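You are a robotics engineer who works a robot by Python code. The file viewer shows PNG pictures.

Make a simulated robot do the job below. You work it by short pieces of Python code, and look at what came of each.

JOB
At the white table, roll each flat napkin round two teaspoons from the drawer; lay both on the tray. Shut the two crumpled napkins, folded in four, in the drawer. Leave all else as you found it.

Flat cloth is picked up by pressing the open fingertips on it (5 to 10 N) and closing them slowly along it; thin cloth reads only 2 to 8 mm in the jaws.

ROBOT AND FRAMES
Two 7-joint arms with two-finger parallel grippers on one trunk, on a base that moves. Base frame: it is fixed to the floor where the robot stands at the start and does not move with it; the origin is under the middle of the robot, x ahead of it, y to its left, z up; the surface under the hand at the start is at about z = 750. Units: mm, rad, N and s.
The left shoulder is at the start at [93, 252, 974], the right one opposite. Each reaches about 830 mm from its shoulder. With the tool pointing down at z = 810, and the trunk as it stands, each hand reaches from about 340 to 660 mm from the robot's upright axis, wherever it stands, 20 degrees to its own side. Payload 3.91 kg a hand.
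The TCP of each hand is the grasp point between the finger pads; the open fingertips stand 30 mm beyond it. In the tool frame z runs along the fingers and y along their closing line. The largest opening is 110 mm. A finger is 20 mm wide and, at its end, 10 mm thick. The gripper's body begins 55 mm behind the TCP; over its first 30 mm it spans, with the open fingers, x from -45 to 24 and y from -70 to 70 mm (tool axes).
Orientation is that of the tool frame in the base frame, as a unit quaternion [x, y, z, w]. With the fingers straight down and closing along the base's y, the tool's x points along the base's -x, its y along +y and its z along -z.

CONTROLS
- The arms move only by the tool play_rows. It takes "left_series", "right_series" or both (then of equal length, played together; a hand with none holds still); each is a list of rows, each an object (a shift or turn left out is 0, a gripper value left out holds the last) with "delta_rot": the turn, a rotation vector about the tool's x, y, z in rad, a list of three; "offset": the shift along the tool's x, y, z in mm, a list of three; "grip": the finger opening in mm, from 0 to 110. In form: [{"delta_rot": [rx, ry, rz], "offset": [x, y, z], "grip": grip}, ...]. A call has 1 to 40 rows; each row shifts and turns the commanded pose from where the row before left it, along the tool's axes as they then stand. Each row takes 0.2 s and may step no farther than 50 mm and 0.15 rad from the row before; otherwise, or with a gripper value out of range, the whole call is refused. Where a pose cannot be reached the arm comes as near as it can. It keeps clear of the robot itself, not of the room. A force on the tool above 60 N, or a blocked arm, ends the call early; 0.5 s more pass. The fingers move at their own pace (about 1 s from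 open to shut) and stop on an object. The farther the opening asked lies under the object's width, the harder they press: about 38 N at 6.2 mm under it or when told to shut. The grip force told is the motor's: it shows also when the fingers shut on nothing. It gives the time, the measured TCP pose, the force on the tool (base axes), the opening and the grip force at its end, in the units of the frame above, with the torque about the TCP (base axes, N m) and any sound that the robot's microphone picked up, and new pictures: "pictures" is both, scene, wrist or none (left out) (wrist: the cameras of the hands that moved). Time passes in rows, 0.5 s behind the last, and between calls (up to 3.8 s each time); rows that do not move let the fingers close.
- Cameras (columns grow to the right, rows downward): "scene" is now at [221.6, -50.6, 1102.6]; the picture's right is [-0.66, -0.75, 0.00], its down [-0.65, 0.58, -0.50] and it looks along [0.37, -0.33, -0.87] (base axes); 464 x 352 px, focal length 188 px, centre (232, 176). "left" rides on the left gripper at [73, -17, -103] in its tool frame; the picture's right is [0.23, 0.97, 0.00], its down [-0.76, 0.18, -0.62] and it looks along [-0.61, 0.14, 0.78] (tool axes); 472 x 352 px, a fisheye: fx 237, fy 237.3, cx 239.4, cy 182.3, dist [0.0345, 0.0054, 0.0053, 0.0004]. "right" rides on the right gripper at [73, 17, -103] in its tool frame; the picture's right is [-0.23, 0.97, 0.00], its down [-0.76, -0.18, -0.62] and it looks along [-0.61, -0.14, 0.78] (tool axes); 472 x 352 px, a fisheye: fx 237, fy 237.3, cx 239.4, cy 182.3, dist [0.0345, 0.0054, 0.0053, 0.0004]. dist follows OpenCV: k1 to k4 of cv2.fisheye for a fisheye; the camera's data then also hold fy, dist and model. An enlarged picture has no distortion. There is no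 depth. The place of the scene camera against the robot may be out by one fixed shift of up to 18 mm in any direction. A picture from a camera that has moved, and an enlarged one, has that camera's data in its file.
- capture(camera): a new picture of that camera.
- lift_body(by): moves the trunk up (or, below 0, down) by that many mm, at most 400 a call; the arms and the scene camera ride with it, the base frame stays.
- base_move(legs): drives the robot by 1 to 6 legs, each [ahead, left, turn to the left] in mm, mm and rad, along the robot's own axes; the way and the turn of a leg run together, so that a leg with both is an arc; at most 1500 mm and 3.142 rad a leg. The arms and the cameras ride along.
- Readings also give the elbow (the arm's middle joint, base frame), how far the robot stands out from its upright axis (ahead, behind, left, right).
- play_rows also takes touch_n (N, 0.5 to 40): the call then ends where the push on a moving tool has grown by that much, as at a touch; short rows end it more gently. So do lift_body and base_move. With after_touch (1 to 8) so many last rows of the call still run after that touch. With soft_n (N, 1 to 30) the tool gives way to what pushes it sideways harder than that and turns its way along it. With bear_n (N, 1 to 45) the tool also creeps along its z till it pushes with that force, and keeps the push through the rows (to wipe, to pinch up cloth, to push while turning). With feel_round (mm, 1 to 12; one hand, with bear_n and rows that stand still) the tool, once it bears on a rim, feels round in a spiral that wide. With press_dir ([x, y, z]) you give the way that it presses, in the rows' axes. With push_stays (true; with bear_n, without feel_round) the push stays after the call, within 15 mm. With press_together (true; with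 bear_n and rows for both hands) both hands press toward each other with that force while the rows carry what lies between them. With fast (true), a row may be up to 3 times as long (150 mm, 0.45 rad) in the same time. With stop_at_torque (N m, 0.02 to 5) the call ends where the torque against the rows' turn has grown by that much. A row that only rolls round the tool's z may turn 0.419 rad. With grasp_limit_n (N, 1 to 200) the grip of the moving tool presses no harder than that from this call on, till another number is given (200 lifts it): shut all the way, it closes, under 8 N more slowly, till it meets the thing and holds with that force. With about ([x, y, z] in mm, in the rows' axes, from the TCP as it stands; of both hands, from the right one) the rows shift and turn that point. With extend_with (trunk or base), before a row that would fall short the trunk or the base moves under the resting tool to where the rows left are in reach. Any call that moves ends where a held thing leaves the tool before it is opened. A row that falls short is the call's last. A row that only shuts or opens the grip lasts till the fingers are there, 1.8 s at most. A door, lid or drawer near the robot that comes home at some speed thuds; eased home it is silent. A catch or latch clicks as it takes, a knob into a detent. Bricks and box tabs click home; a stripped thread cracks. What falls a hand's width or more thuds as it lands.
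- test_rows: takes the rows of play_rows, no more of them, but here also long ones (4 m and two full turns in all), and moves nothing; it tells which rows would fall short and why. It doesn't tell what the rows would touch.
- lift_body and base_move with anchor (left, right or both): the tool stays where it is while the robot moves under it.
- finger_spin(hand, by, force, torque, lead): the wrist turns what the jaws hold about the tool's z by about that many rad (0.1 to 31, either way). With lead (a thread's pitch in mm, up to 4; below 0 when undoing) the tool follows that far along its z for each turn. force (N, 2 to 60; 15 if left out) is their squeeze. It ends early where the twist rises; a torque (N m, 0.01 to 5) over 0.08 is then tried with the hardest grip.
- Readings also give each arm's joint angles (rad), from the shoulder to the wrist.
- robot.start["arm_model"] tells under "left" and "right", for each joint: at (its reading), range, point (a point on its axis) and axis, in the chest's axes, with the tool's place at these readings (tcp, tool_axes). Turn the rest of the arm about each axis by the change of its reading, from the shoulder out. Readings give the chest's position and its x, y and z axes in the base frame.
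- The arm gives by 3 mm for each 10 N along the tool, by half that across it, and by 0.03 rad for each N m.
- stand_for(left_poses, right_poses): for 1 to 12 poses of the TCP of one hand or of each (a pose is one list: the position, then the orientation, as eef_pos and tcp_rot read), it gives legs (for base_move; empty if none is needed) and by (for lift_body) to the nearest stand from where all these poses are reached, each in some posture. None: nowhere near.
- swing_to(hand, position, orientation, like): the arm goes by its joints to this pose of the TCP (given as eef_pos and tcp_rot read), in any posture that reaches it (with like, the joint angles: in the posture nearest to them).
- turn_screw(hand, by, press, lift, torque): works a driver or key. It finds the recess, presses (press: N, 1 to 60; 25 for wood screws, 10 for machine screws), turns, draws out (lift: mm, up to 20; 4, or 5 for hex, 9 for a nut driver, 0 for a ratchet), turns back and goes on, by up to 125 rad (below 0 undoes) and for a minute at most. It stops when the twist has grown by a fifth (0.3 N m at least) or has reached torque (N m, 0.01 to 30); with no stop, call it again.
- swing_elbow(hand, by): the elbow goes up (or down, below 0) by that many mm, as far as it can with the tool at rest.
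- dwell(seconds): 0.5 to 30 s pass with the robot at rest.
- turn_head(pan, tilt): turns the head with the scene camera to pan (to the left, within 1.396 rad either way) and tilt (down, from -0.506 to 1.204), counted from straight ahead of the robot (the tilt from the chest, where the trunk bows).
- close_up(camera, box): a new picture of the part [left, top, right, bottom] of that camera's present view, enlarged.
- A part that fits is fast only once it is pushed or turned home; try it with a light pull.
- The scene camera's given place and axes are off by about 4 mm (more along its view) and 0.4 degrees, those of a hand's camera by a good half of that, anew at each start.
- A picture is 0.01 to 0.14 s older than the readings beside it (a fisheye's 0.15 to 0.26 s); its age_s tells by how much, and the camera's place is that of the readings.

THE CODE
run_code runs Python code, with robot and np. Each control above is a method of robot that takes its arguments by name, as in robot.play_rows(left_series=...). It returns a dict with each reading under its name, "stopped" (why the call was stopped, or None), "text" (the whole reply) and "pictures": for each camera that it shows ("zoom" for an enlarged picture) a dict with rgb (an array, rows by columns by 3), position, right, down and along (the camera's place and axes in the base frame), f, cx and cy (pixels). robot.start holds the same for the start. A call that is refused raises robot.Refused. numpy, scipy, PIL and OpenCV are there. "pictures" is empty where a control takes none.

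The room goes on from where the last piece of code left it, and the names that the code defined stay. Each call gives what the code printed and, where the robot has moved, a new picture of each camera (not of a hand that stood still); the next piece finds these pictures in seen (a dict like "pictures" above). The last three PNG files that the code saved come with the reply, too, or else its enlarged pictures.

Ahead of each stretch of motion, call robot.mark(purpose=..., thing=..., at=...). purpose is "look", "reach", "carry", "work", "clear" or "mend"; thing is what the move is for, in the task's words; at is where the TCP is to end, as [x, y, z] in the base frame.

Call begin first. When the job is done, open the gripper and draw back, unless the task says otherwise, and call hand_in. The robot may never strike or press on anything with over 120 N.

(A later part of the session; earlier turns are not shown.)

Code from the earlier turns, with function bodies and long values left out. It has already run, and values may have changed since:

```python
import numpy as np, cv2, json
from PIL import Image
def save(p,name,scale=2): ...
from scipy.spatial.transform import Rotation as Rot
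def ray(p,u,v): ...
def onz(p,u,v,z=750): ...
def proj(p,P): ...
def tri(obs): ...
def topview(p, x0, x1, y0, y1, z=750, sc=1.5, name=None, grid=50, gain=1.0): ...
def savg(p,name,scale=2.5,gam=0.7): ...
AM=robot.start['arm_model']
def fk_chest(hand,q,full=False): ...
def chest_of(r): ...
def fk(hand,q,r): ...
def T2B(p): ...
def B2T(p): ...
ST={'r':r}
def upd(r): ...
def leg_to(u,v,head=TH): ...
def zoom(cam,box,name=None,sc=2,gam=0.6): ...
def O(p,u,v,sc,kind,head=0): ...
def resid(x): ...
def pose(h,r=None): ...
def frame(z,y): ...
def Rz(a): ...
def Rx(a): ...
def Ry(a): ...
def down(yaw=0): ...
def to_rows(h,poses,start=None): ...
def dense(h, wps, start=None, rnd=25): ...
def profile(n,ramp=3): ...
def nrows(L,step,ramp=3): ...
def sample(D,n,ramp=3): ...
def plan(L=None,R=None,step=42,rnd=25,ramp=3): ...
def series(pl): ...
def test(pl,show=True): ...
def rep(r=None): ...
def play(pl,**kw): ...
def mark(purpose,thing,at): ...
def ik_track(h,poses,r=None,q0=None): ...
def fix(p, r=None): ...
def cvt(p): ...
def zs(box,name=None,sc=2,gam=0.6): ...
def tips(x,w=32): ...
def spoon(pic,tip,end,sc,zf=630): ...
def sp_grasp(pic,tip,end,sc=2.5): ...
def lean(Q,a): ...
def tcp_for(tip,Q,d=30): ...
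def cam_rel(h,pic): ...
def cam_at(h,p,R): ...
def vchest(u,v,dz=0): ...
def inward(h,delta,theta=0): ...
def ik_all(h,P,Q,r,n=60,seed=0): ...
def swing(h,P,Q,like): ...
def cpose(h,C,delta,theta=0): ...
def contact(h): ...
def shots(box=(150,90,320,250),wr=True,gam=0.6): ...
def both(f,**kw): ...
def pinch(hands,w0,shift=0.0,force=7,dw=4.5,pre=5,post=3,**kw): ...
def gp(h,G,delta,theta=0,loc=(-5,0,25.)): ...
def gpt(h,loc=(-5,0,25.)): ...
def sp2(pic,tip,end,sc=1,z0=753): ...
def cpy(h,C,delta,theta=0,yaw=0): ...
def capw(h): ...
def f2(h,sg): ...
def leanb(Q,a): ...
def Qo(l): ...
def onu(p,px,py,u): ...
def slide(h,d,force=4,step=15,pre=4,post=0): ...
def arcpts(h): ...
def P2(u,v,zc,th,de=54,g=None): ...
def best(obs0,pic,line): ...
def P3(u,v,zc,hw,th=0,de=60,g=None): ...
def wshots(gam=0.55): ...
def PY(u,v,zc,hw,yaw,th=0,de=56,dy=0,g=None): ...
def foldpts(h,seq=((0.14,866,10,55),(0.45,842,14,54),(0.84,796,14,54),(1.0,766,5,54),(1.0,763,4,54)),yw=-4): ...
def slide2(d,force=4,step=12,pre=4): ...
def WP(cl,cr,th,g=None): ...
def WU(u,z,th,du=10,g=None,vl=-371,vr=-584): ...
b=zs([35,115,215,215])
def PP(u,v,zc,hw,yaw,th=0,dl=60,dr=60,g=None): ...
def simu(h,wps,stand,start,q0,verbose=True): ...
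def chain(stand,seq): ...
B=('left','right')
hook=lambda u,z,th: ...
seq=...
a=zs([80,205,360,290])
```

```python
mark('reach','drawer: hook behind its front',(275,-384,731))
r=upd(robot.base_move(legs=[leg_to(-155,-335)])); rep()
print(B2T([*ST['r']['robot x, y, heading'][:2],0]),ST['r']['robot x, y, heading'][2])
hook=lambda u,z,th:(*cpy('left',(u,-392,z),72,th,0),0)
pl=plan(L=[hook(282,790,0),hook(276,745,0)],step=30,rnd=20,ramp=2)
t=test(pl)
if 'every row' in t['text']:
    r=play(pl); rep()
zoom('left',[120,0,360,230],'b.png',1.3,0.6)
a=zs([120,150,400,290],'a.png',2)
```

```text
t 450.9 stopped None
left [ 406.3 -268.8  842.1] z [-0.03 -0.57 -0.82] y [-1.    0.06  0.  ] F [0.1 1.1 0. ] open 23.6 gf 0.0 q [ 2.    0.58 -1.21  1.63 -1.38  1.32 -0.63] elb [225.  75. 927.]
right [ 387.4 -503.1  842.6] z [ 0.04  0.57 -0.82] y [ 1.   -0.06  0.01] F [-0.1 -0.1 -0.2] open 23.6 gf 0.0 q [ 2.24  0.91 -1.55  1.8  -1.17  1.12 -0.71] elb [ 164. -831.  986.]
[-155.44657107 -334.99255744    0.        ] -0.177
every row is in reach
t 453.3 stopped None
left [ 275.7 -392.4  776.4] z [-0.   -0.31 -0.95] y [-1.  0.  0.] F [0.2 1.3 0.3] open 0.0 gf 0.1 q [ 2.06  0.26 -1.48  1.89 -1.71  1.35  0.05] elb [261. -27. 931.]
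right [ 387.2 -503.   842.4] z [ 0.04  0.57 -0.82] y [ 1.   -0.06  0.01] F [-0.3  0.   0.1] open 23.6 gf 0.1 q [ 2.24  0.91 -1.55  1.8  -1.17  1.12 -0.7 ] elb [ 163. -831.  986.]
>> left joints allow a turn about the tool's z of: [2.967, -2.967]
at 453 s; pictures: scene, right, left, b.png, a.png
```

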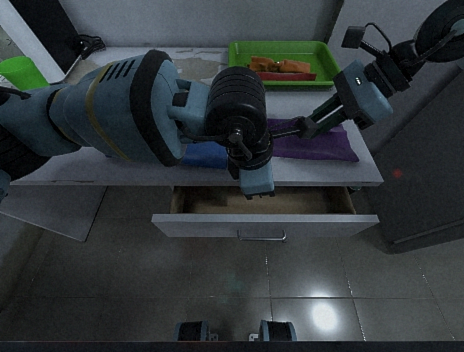

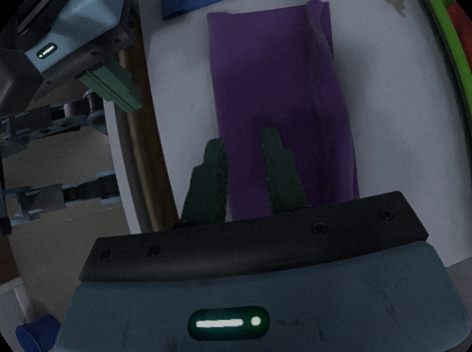

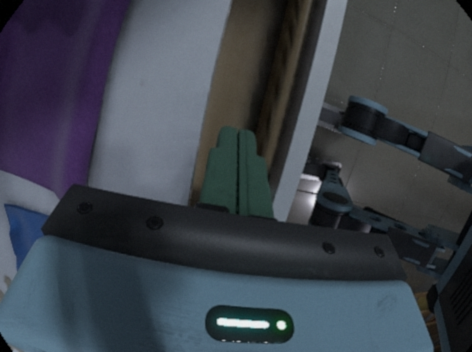

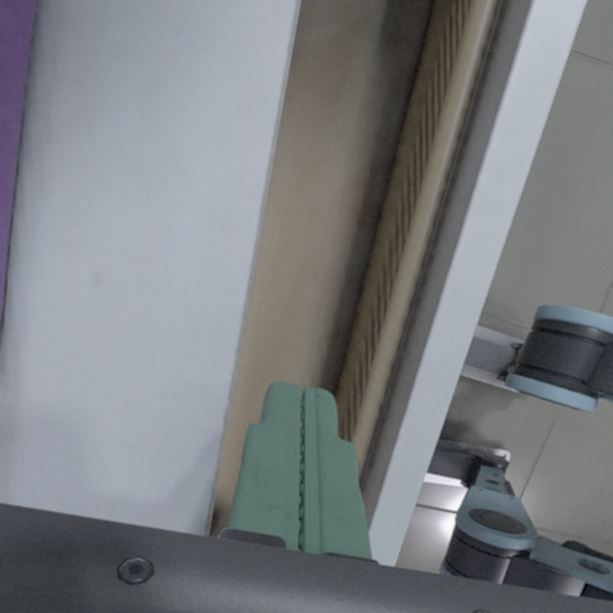

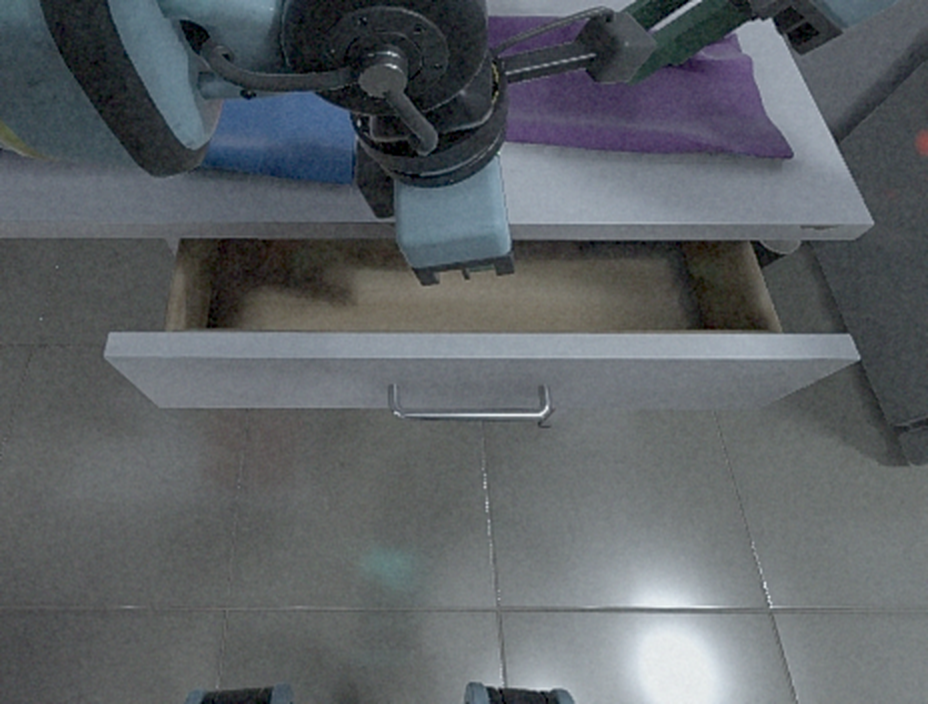

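```python
p=cvt(zoom('left',[120,0,360,230]))
print(p['position'], np.asarray(p['rgb']).shape)
sc=1.3
for nm,px in [('wood inner top',(411,250)),('wood outer top',(428,250)),('panel inner top',(457,250)),('panel outer top',(499,250)),('table edge',(257,250)),('floor at front',(372,250))]:
    x,y=px[0]/sc,px[1]/sc
    print(nm,[np.round(onz(p,x,y,z)[:2],1) if onz.__code__.co_argcount>=4 else np.round(onz(p,(x,y),z)[:2],1) for z in (753,724,705,695,685,629)])
```

```text
[ 293.91571169 -430.48768208  896.8       ] (472, 472, 3)
wood inner top [array([ 257.4, -456.6]), array([ 250. , -461.9]), array([ 245.2, -465.3]), array([ 242.7, -467.2]), array([ 240.1, -469. ]), array([ 225.9, -479.1])]
wood outer top [array([ 252.5, -457.7]), array([ 244.2, -463.2]), array([ 238.7, -466.8]), array([ 235.8, -468.7]), array([ 232.9, -470.6]), array([ 216.8, -481.2])]
panel inner top [array([ 244.1, -459.7]), array([ 234.1, -465.6]), array([ 227.5, -469.4]), array([ 224.1, -471.5]), array([ 220.6, -473.5]), array([ 201.2, -484.8])]
panel outer top [array([ 231.9, -462.5]), array([ 219.4, -469. ]), array([ 211.2, -473.2]), array([ 206.8, -475.4]), array([ 202.5, -477.7]), array([ 178.4, -490.1])]
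table edge [array([ 300.5, -446.7]), array([ 301.9, -449.9]), array([ 302.7, -452. ]), array([ 303.2, -453.2]), array([ 303.7, -454.3]), array([ 306.2, -460.6])]
floor at front [array([ 268.5, -454. ]), array([ 263.4, -458.8]), array([ 260. , -461.9]), array([ 258.3, -463.6]), array([ 256.5, -465.2]), array([ 246.6, -474.4])]
at 453 s; pictures: 743_zoom.png
```

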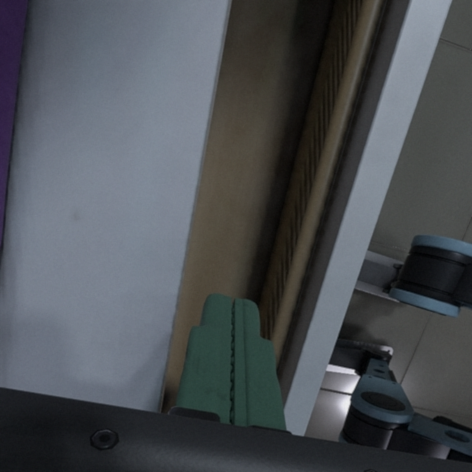

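```python
pl=plan(L=[hook(273,700,0),hook(250,699,2),hook(200,696,12),hook(65,693,30)],step=20,rnd=10,ramp=3)
t=test(pl)
if 'every row' in t['text']:
    mark('work','drawer: pull it open',(80,-392,720))
    r=play(pl); rep()
a=zs([130,150,420,352],'a.png',2)
```

```text
every row is in reach
t 456.7 stopped None
left [  81.  -391.6  719.9] z [-0.48 -0.31 -0.82] y [-0.87 -0.    0.5 ] F [ 1.9  3.3 -0.5] open 0.0 gf 0.1 q [ 1.78  0.24 -1.55  2.15 -1.58  1.27  0.36] elb [234. -33. 840.]
right [ 387.3 -502.8  842.3] z [ 0.04  0.57 -0.82] y [ 1.   -0.06  0.01] F [-0.1  0.2  0. ] open 23.6 gf 0.1 q [ 2.24  0.91 -1.55  1.8  -1.17  1.12 -0.71] elb [ 163. -831.  986.]
>> left joints allow a turn about the tool's z of: [3.316, -2.618]
at 457 s; pictures: scene, left, a.png
```

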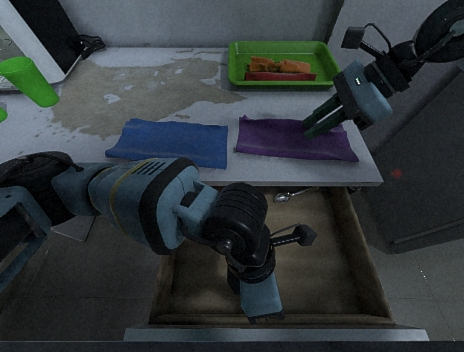

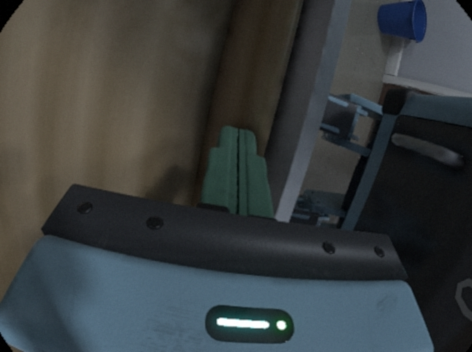

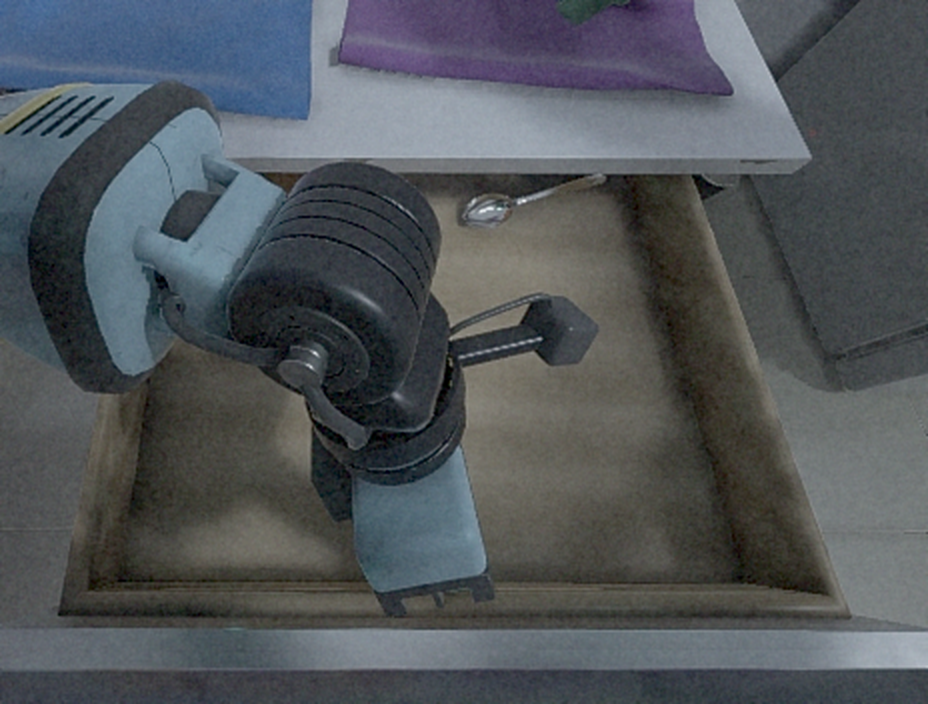

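```python
topview(a,20,380,-650,-150,z=629,sc=2,name='a.png',grid=20,gain=2.2)
topview(a,20,380,-650,-150,z=708,sc=2,name='b.png',grid=20,gain=2.2)
c=zs([215,95,385,185])
topview(c,310,540,-650,-320,z=756,sc=3,name='c.png',grid=20,gain=2.0)
```

```text
at 457 s; pictures: a.png, b.png, c.png
```

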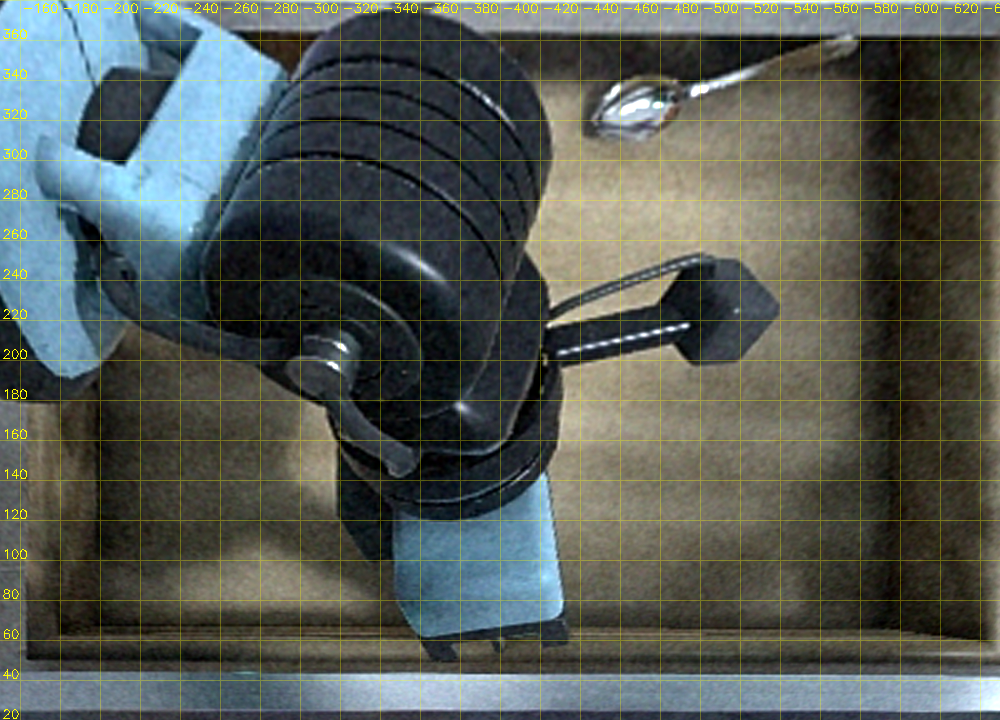

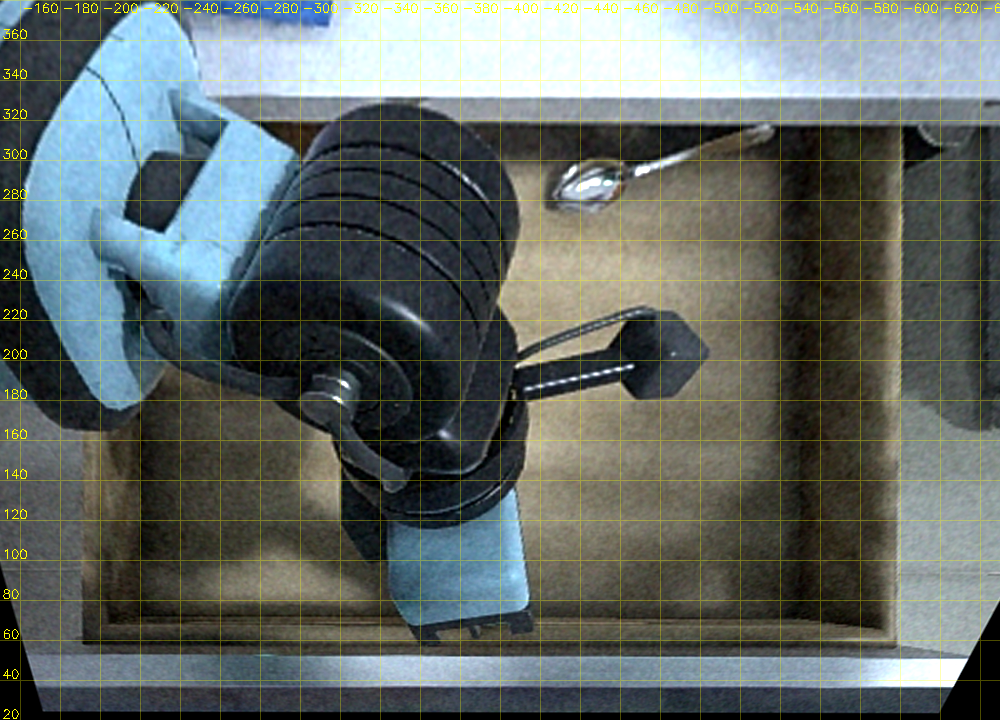

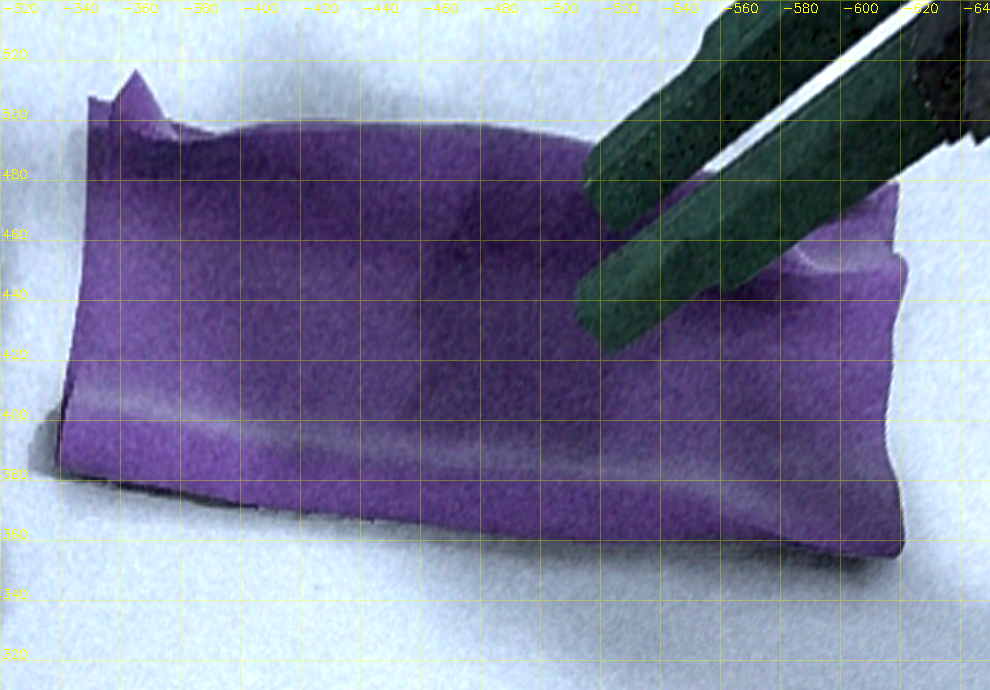

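```python
def CP(h,C,d,th,yaw,g=None): return (*cpy(h,C,d,th,np.radians(yaw)),g)
Lw=[CP('left',(92,-393,725),72,30,0,0),CP('left',(190,-420,805),66,14,25,34),CP('left',(335,-470,812),58,0,75,34),CP('left',(376,-479,786),56,0,87,34)]
Rw=[CP('right',(450,-495,820),66,0,50,34),CP('right',(469,-484,805),73,0,87,34),CP('right',(468,-483.5,786),73,0,87,34)]
pl=plan(L=Lw,R=Rw,step=36,rnd=25,ramp=3)
t=test(pl); print(len(pl['left']))
if t['text'].count('every row')>=1 and 'short' not in t['text']:
    mark('reach','purple napkin: centre line of the half-folded strip',(468,-483,816))
    r=play(pl); rep()
    zoom('left',[120,0,360,230],'a.png',1.3,0.55);zoom('right',[120,0,360,230],'b.png',1.3,0.55)
```

```text
every row is in reach
20
t 461.1 stopped None
left [ 368.  -479.   816.9] z [ 0.56 -0.03 -0.83] y [-0.06 -1.    0.  ] F [-0.6  0.5  0.6] open 34.0 gf 0.1 q [ 2.18 -0.15 -1.56  1.51 -2.2   1.6   1.6 ] elb [ 260. -164.  970.]
right [ 467.5 -483.9  817.5] z [-0.29  0.01 -0.96] y [ 0.06  1.   -0.  ] F [ 0.9 -0.   0.6] open 33.6 gf 0.0 q [ 2.27  0.29 -1.62  0.95 -1.31  1.8  -2.4 ] elb [ 262. -652.  996.]
>> left joints allow a turn about the tool's z of: [1.745, -1.745]
>> right joints allow a turn about the tool's z of: [5.585, -0.524]
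at 461 s; pictures: scene, right, left, a.png, b.png
```

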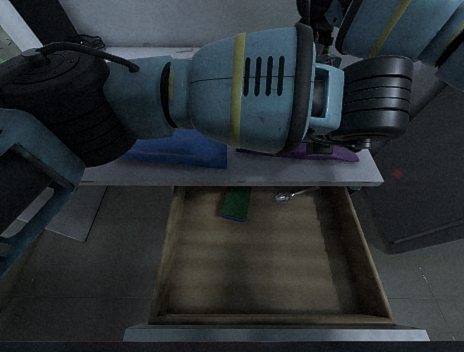

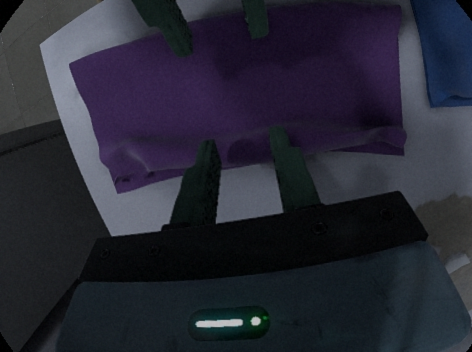

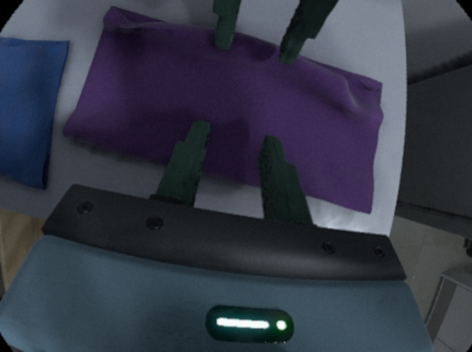

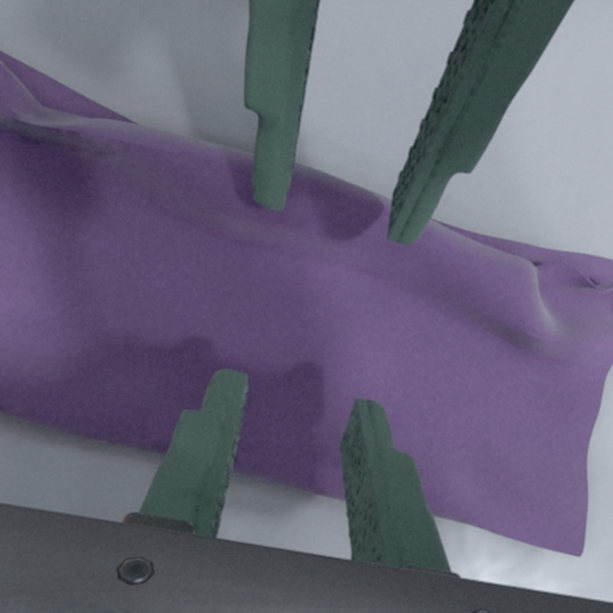

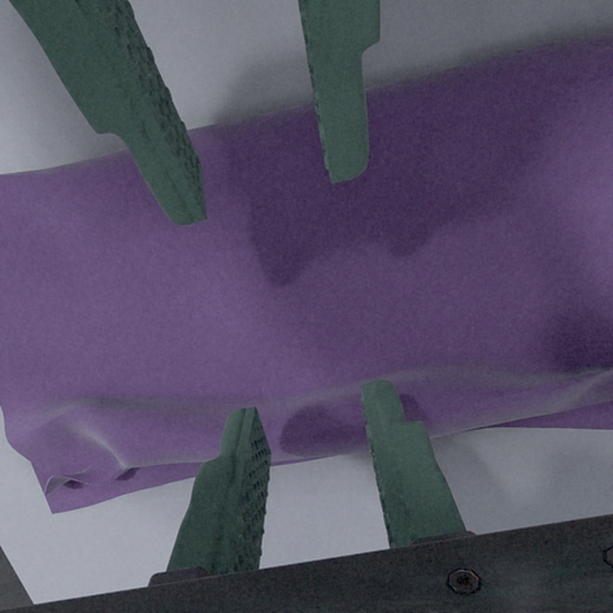

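```python
ims=[topview(capw(h),330,530,-640,-320,z=756,sc=3,grid=20,gain=2.4) for h in ('left','right')]
Image.fromarray(np.vstack(ims)).save('a.png')
a=zs([130,170,420,352])
topview(a,40,380,-620,-170,z=629,sc=2,name='b.png',grid=20,gain=2.2)
print(contact('left'),contact('right'))
```

```text
[ 376.69413868 -479.55895802  786.4882966 ] [ 468.23742078 -484.11016877  785.88746507]
at 461 s; pictures: a.png, b.png
```

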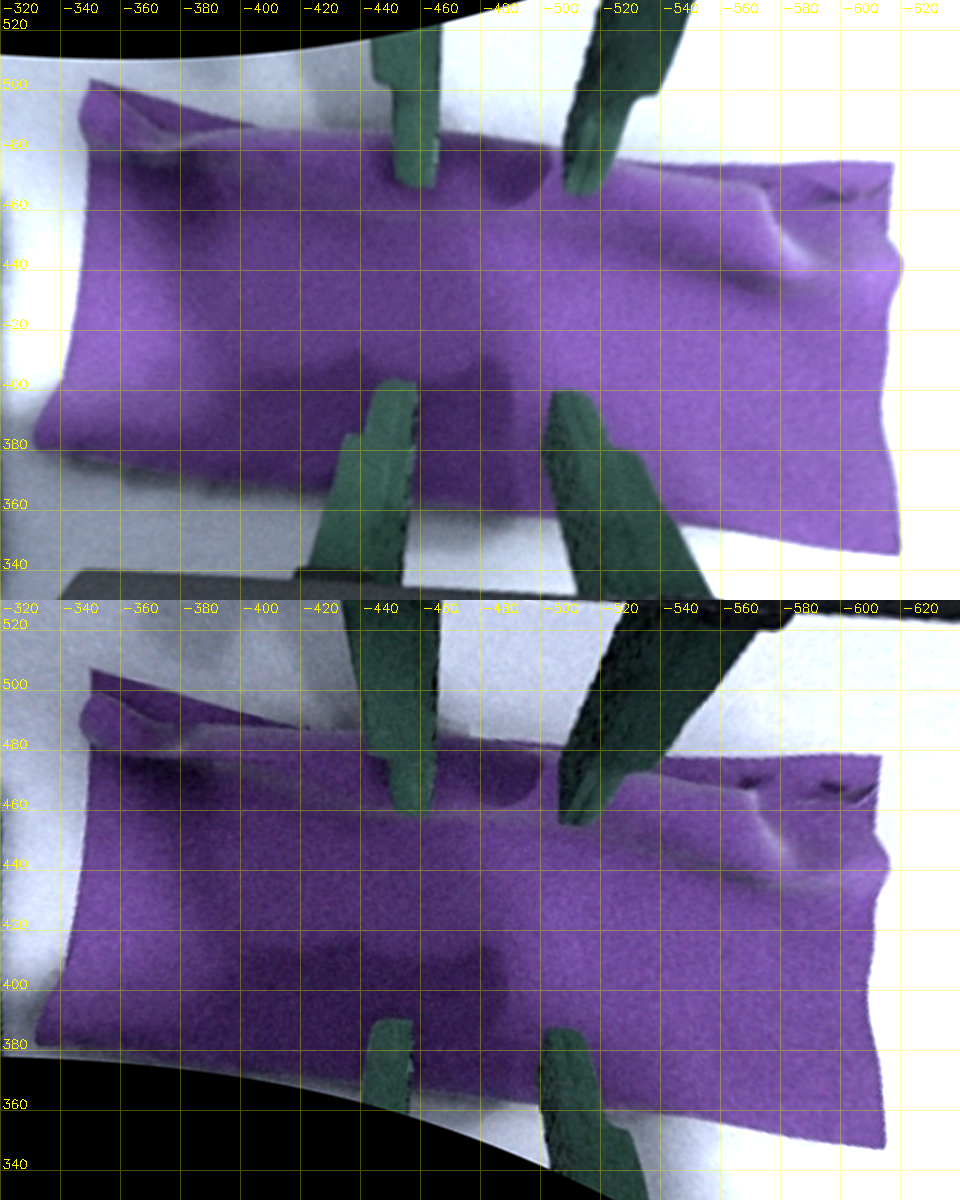

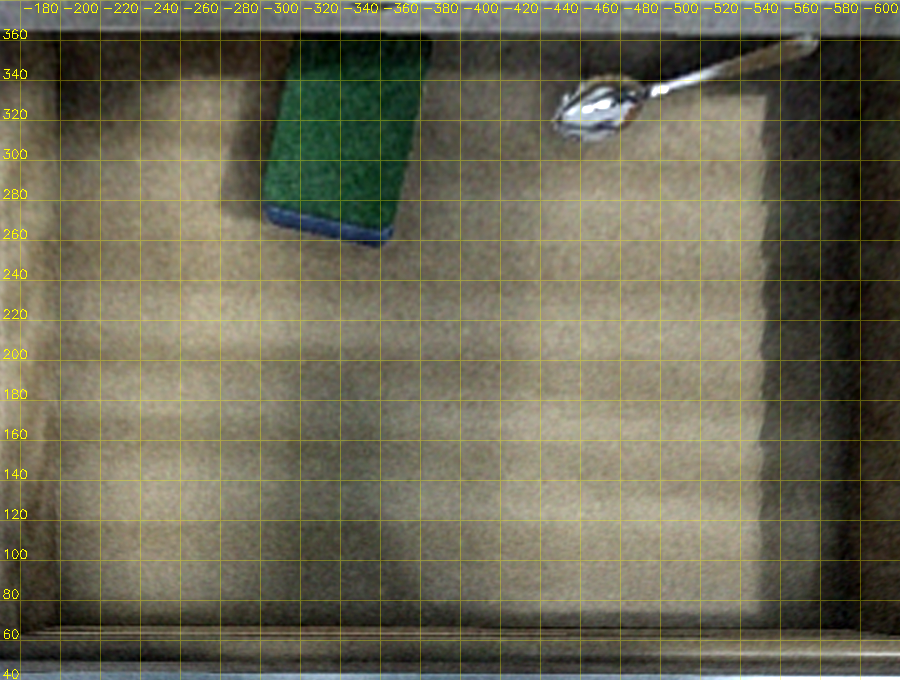

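```python
pl=plan(L=[CP('left',(376,-478.5,760),56,0,87,34)],R=[CP('right',(468,-481,760),73,0,87,34)],step=12,rnd=0,ramp=2)
mark('reach','purple napkin: centre line of the half-folded strip',(468,-481,788))
r=play(pl); rep()
mark('work','purple napkin: pinch both layers',(468,-481,786))
r=pinch(('left','right'),34,shift=0.0,force=6,dw=5,pre=4,post=2); rep()
print(contact('left'),contact('right'))
zoom('left',[120,0,360,230],'a.png',1.3,0.55);zoom('right',[120,0,360,230],'b.png',1.3,0.55)
```

```text
t 462.3 stopped None
left [ 366.9 -478.   790.8] z [ 0.56 -0.02 -0.83] y [-0.05 -1.   -0.  ] F [-0.5  0.2  0.5] open 34.0 gf 0.0 q [ 2.14 -0.16 -1.59  1.5  -2.23  1.58  1.61] elb [ 258. -165.  956.]
right [ 467.2 -480.5  793. ] z [-0.29  0.02 -0.96] y [0.05 1.   0.01] F [1.2 0.1 3. ] open 33.6 gf 0.2 q [ 2.23  0.28 -1.62  0.95 -1.33  1.76 -2.41] elb [ 263. -651.  982.]
>> left joints allow a turn about the tool's z of: [1.745, -1.745]
>> right joints allow a turn about the tool's z of: [5.585, -0.524]
t 471.7 stopped None
left [ 369.1 -478.3  784. ] z [ 0.56 -0.03 -0.83] y [-0.05 -1.    0.  ] F [-1.2  0.7  6.1] open 1.8 gf 15.6 q [ 2.13 -0.15 -1.6   1.49 -2.25  1.56  1.61] elb [ 258. -164.  951.]
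right [ 466.7 -480.2  786.5] z [-0.29  0.02 -0.96] y [0.05 1.   0.01] F [ 0.9 -0.7  6. ] open 1.8 gf 15.9 q [ 2.22  0.28 -1.62  0.95 -1.34  1.75 -2.41] elb [ 263. -651.  979.]
>> left joints allow a turn about the tool's z of: [1.92, -1.745]
>> right joints allow a turn about the tool's z of: [5.585, -0.524]
[ 377.6496689  -478.73945846  753.54719871] [ 467.52727758 -480.07853189  754.88856635]
at 472 s; pictures: scene, right, left, a.png, b.png
```

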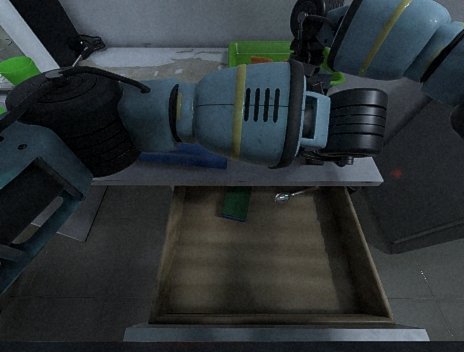

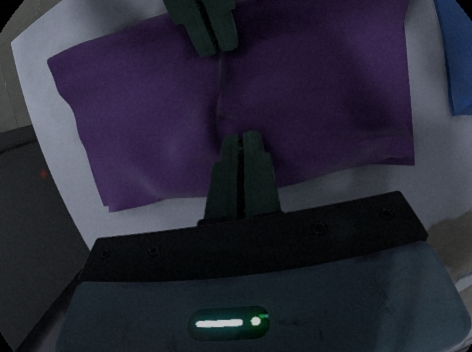

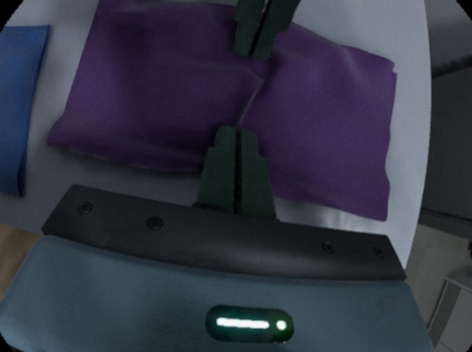

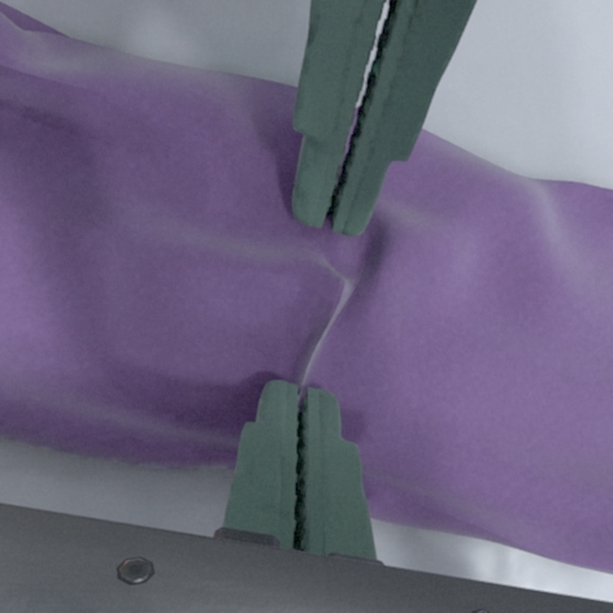

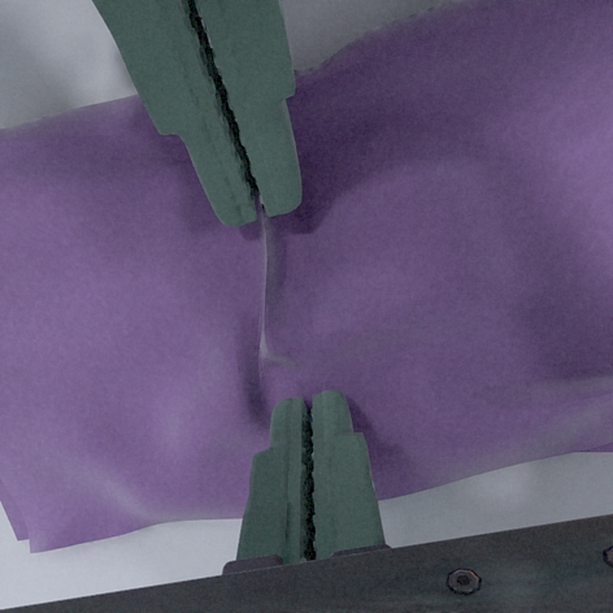

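```python
ims=[topview(capw(h),330,530,-640,-320,z=756,sc=3,grid=20,gain=2.4) for h in ('left','right')]
Image.fromarray(np.vstack(ims)).save('c.png')
mark('carry','purple napkin: lift it by the centre line',(468,-481,822))
pl=plan(L=[CP('left',(376,-478.5,792),56,0,87,0)],R=[CP('right',(467,-481,792),73,0,87,0)],step=12,rnd=0,ramp=2)
r=play(pl); rep()
zoom('left',[60,0,420,230],'a.png',2,0.55);zoom('right',[30,0,430,240],'b.png',2,0.55)
```

```text
t 473.1 stopped None
left [ 368.2 -478.2  820.4] z [ 0.56 -0.03 -0.83] y [-0.05 -1.   -0.  ] F [-0.5  0.2  0.5] open 1.8 gf 15.3 q [ 2.18 -0.15 -1.54  1.51 -2.2   1.62  1.58] elb [ 260. -164.  970.]
right [ 466.9 -481.3  820.9] z [-0.29  0.01 -0.96] y [ 0.05  1.   -0.  ] F [1.  0.1 0.2] open 1.8 gf 15.7 q [ 2.27  0.28 -1.6   0.95 -1.32  1.81 -2.39] elb [ 263. -651.  996.]
>> left joints allow a turn about the tool's z of: [1.92, -1.745]
>> right joints allow a turn about the tool's z of: [5.585, -0.524]
at 473 s; pictures: scene, right, left, c.png, a.png, b.png
```

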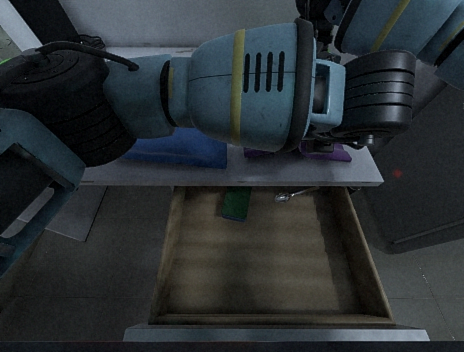

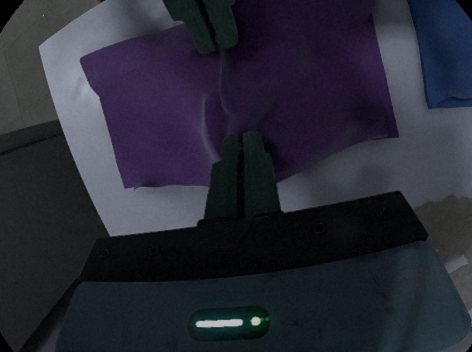

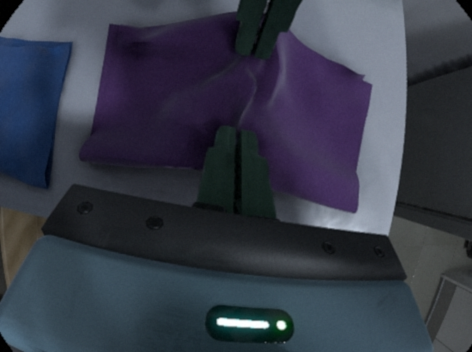

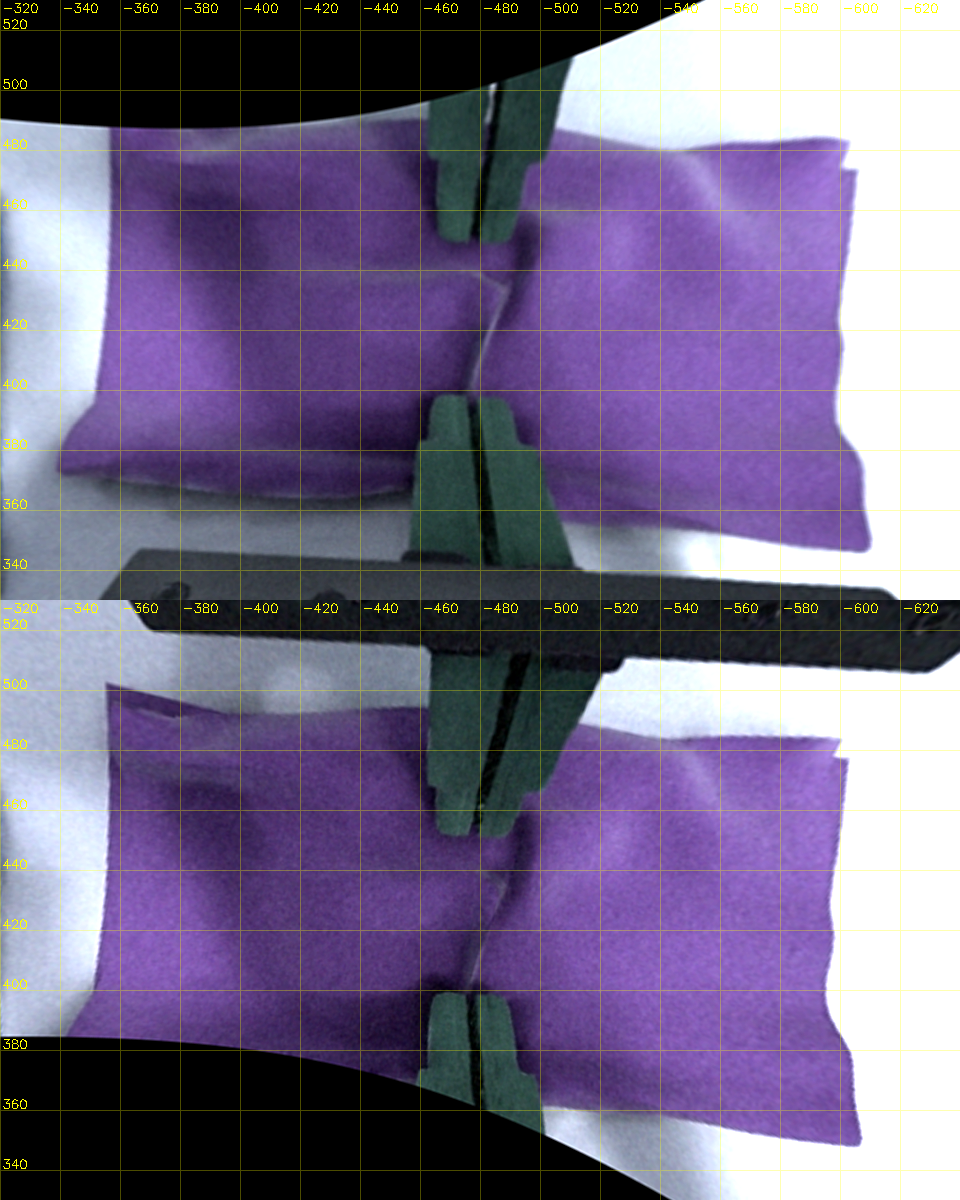

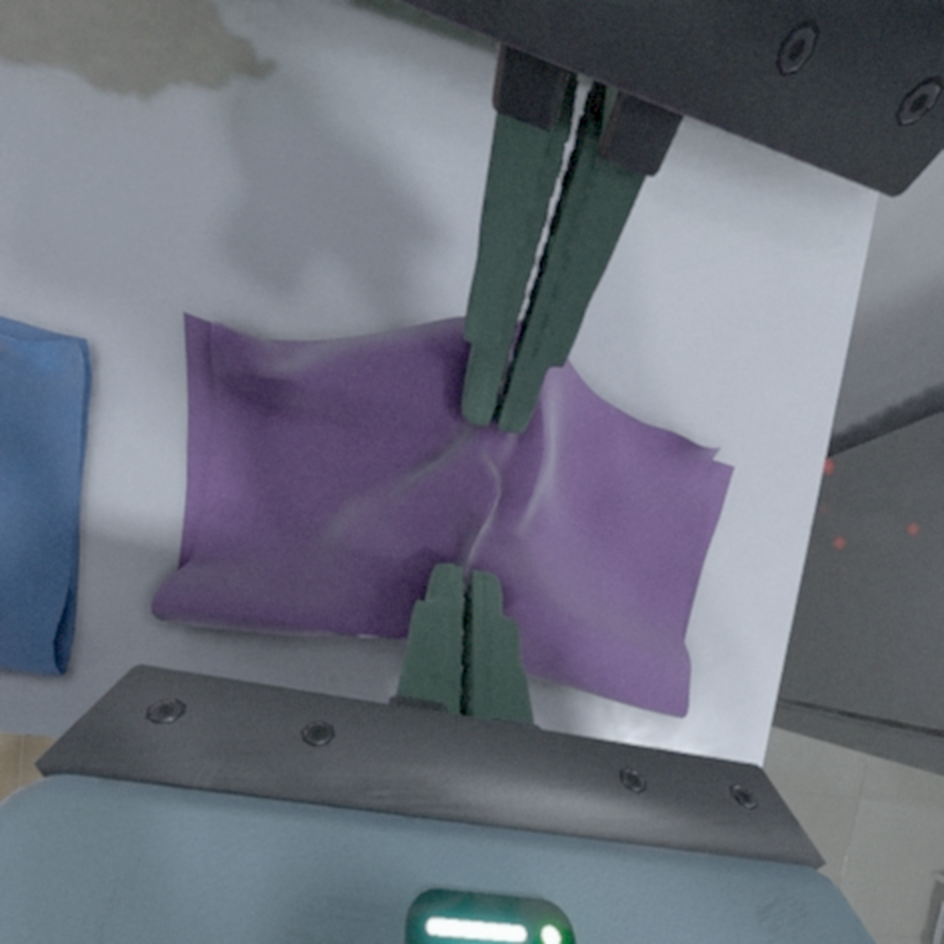

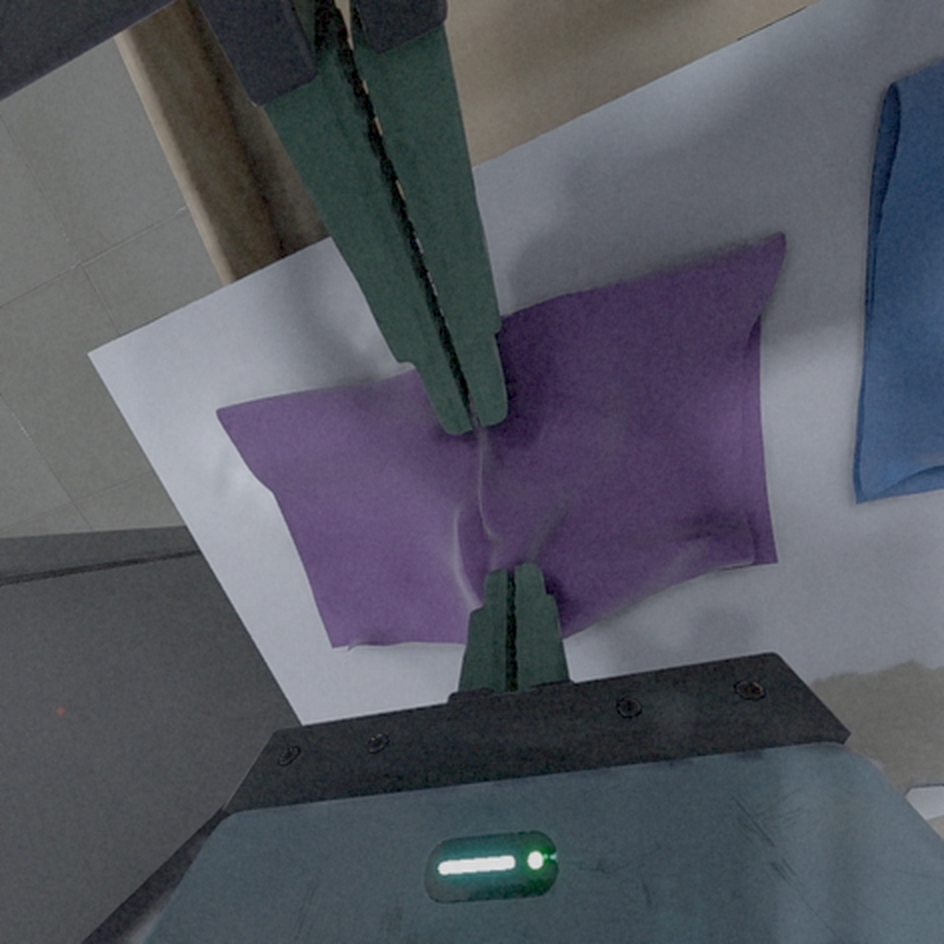

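```python
ims=[topview(capw(h),330,530,-640,-320,z=755,sc=3,grid=20,gain=2.4) for h in ('left','right')]
Image.fromarray(np.vstack(ims)).save('c.png')
a=zs([235,125,365,185],'a.png',2.5,0.45)
```

```text
at 473 s; pictures: c.png, a.png
```

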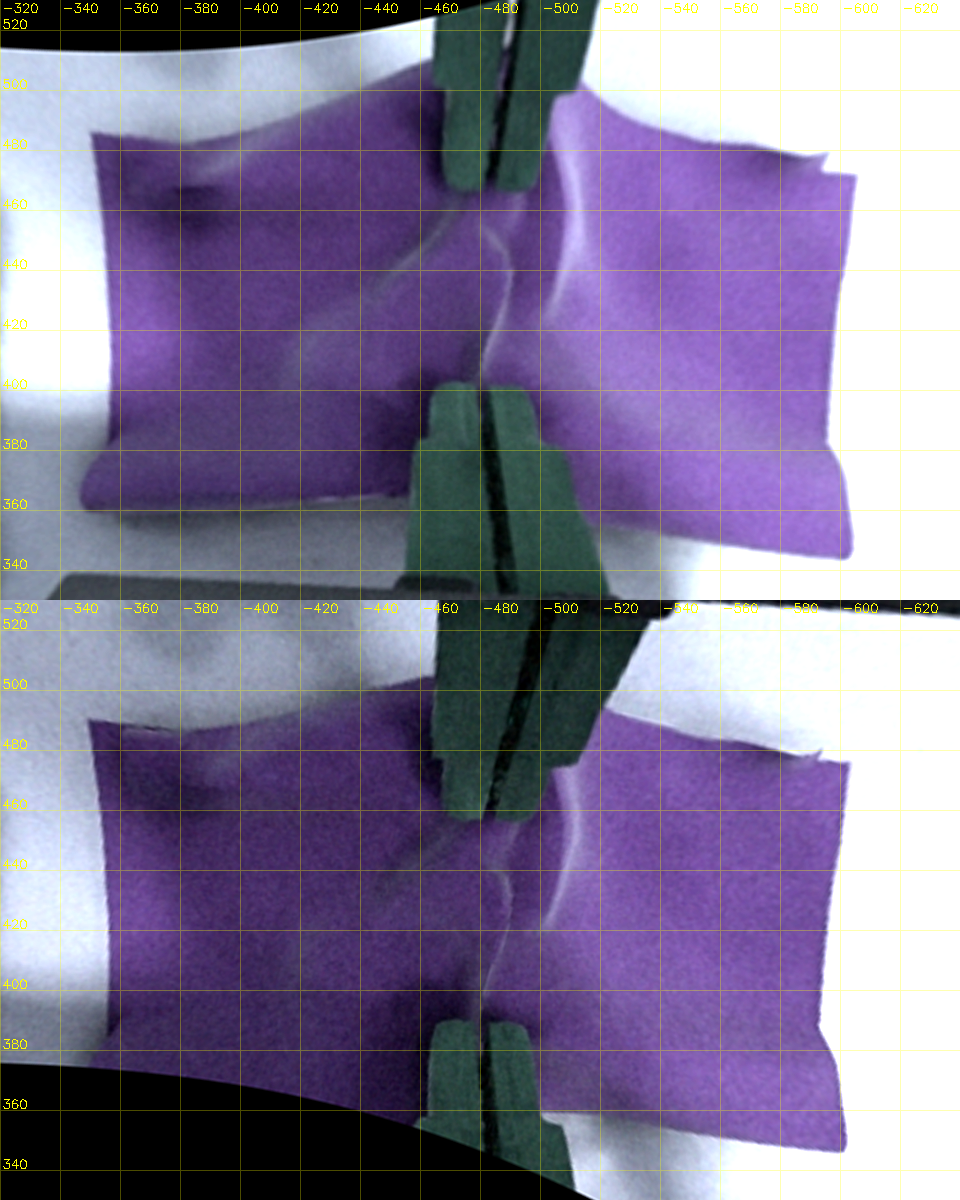

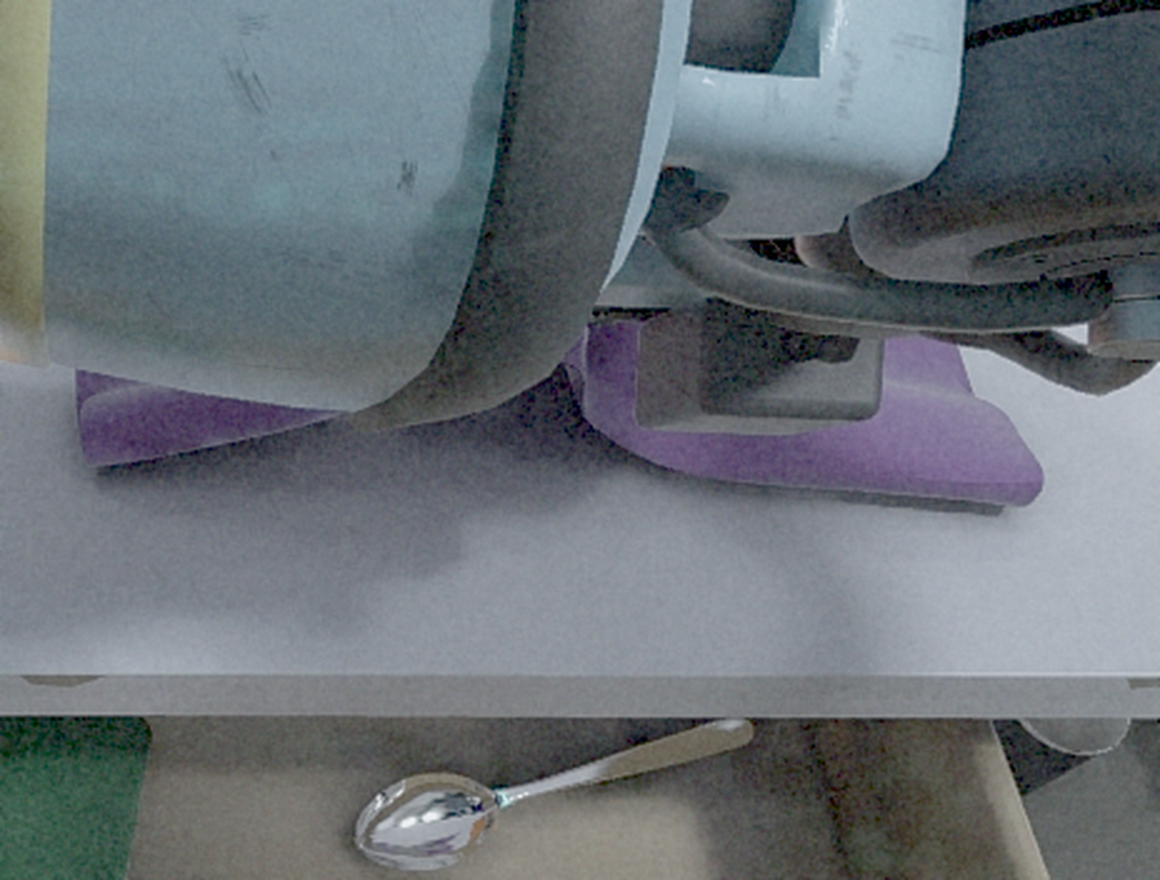

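```python
mark('mend','purple napkin: pinch again, both layers',(467,-478,808))
pl=plan(L=[CP('left',(376,-477.5,778),56,0,87,0)],R=[CP('right',(467,-478.5,777),73,0,87,0)],step=10,rnd=0,ramp=1)
r=play(pl)
r=upd(robot.play_rows(left_series=[{'grip':66}],right_series=[{'grip':66}])); rep()
ims=[topview(capw(h),330,530,-640,-320,z=755,sc=3,grid=20,gain=2.4) for h in ('left','right')]
Image.fromarray(np.vstack(ims)).save('c.png')
zoom('left',[60,0,420,230],'a.png',2,0.55);zoom('right',[30,0,430,240],'b.png',2,0.55)
```

```text
t 474.9 stopped None
left [ 367.8 -476.6  808.3] z [ 0.56 -0.03 -0.83] y [-0.05 -1.   -0.  ] F [-0.7  0.4  0.7] open 66.0 gf 0.0 q [ 2.17 -0.15 -1.56  1.51 -2.21  1.6   1.59] elb [ 259. -162.  963.]
right [ 465.8 -478.3  808.2] z [-0.29  0.02 -0.96] y [0.05 1.   0.  ] F [0.7 0.2 0.4] open 66.4 gf 0.0 q [ 2.25  0.28 -1.6   0.96 -1.32  1.78 -2.39] elb [ 263. -651.  989.]
>> left joints allow a turn about the tool's z of: [1.92, -1.745]
>> right joints allow a turn about the tool's z of: [5.585, -0.524]
at 475 s; pictures: scene, right, left, c.png, a.png, b.png
```

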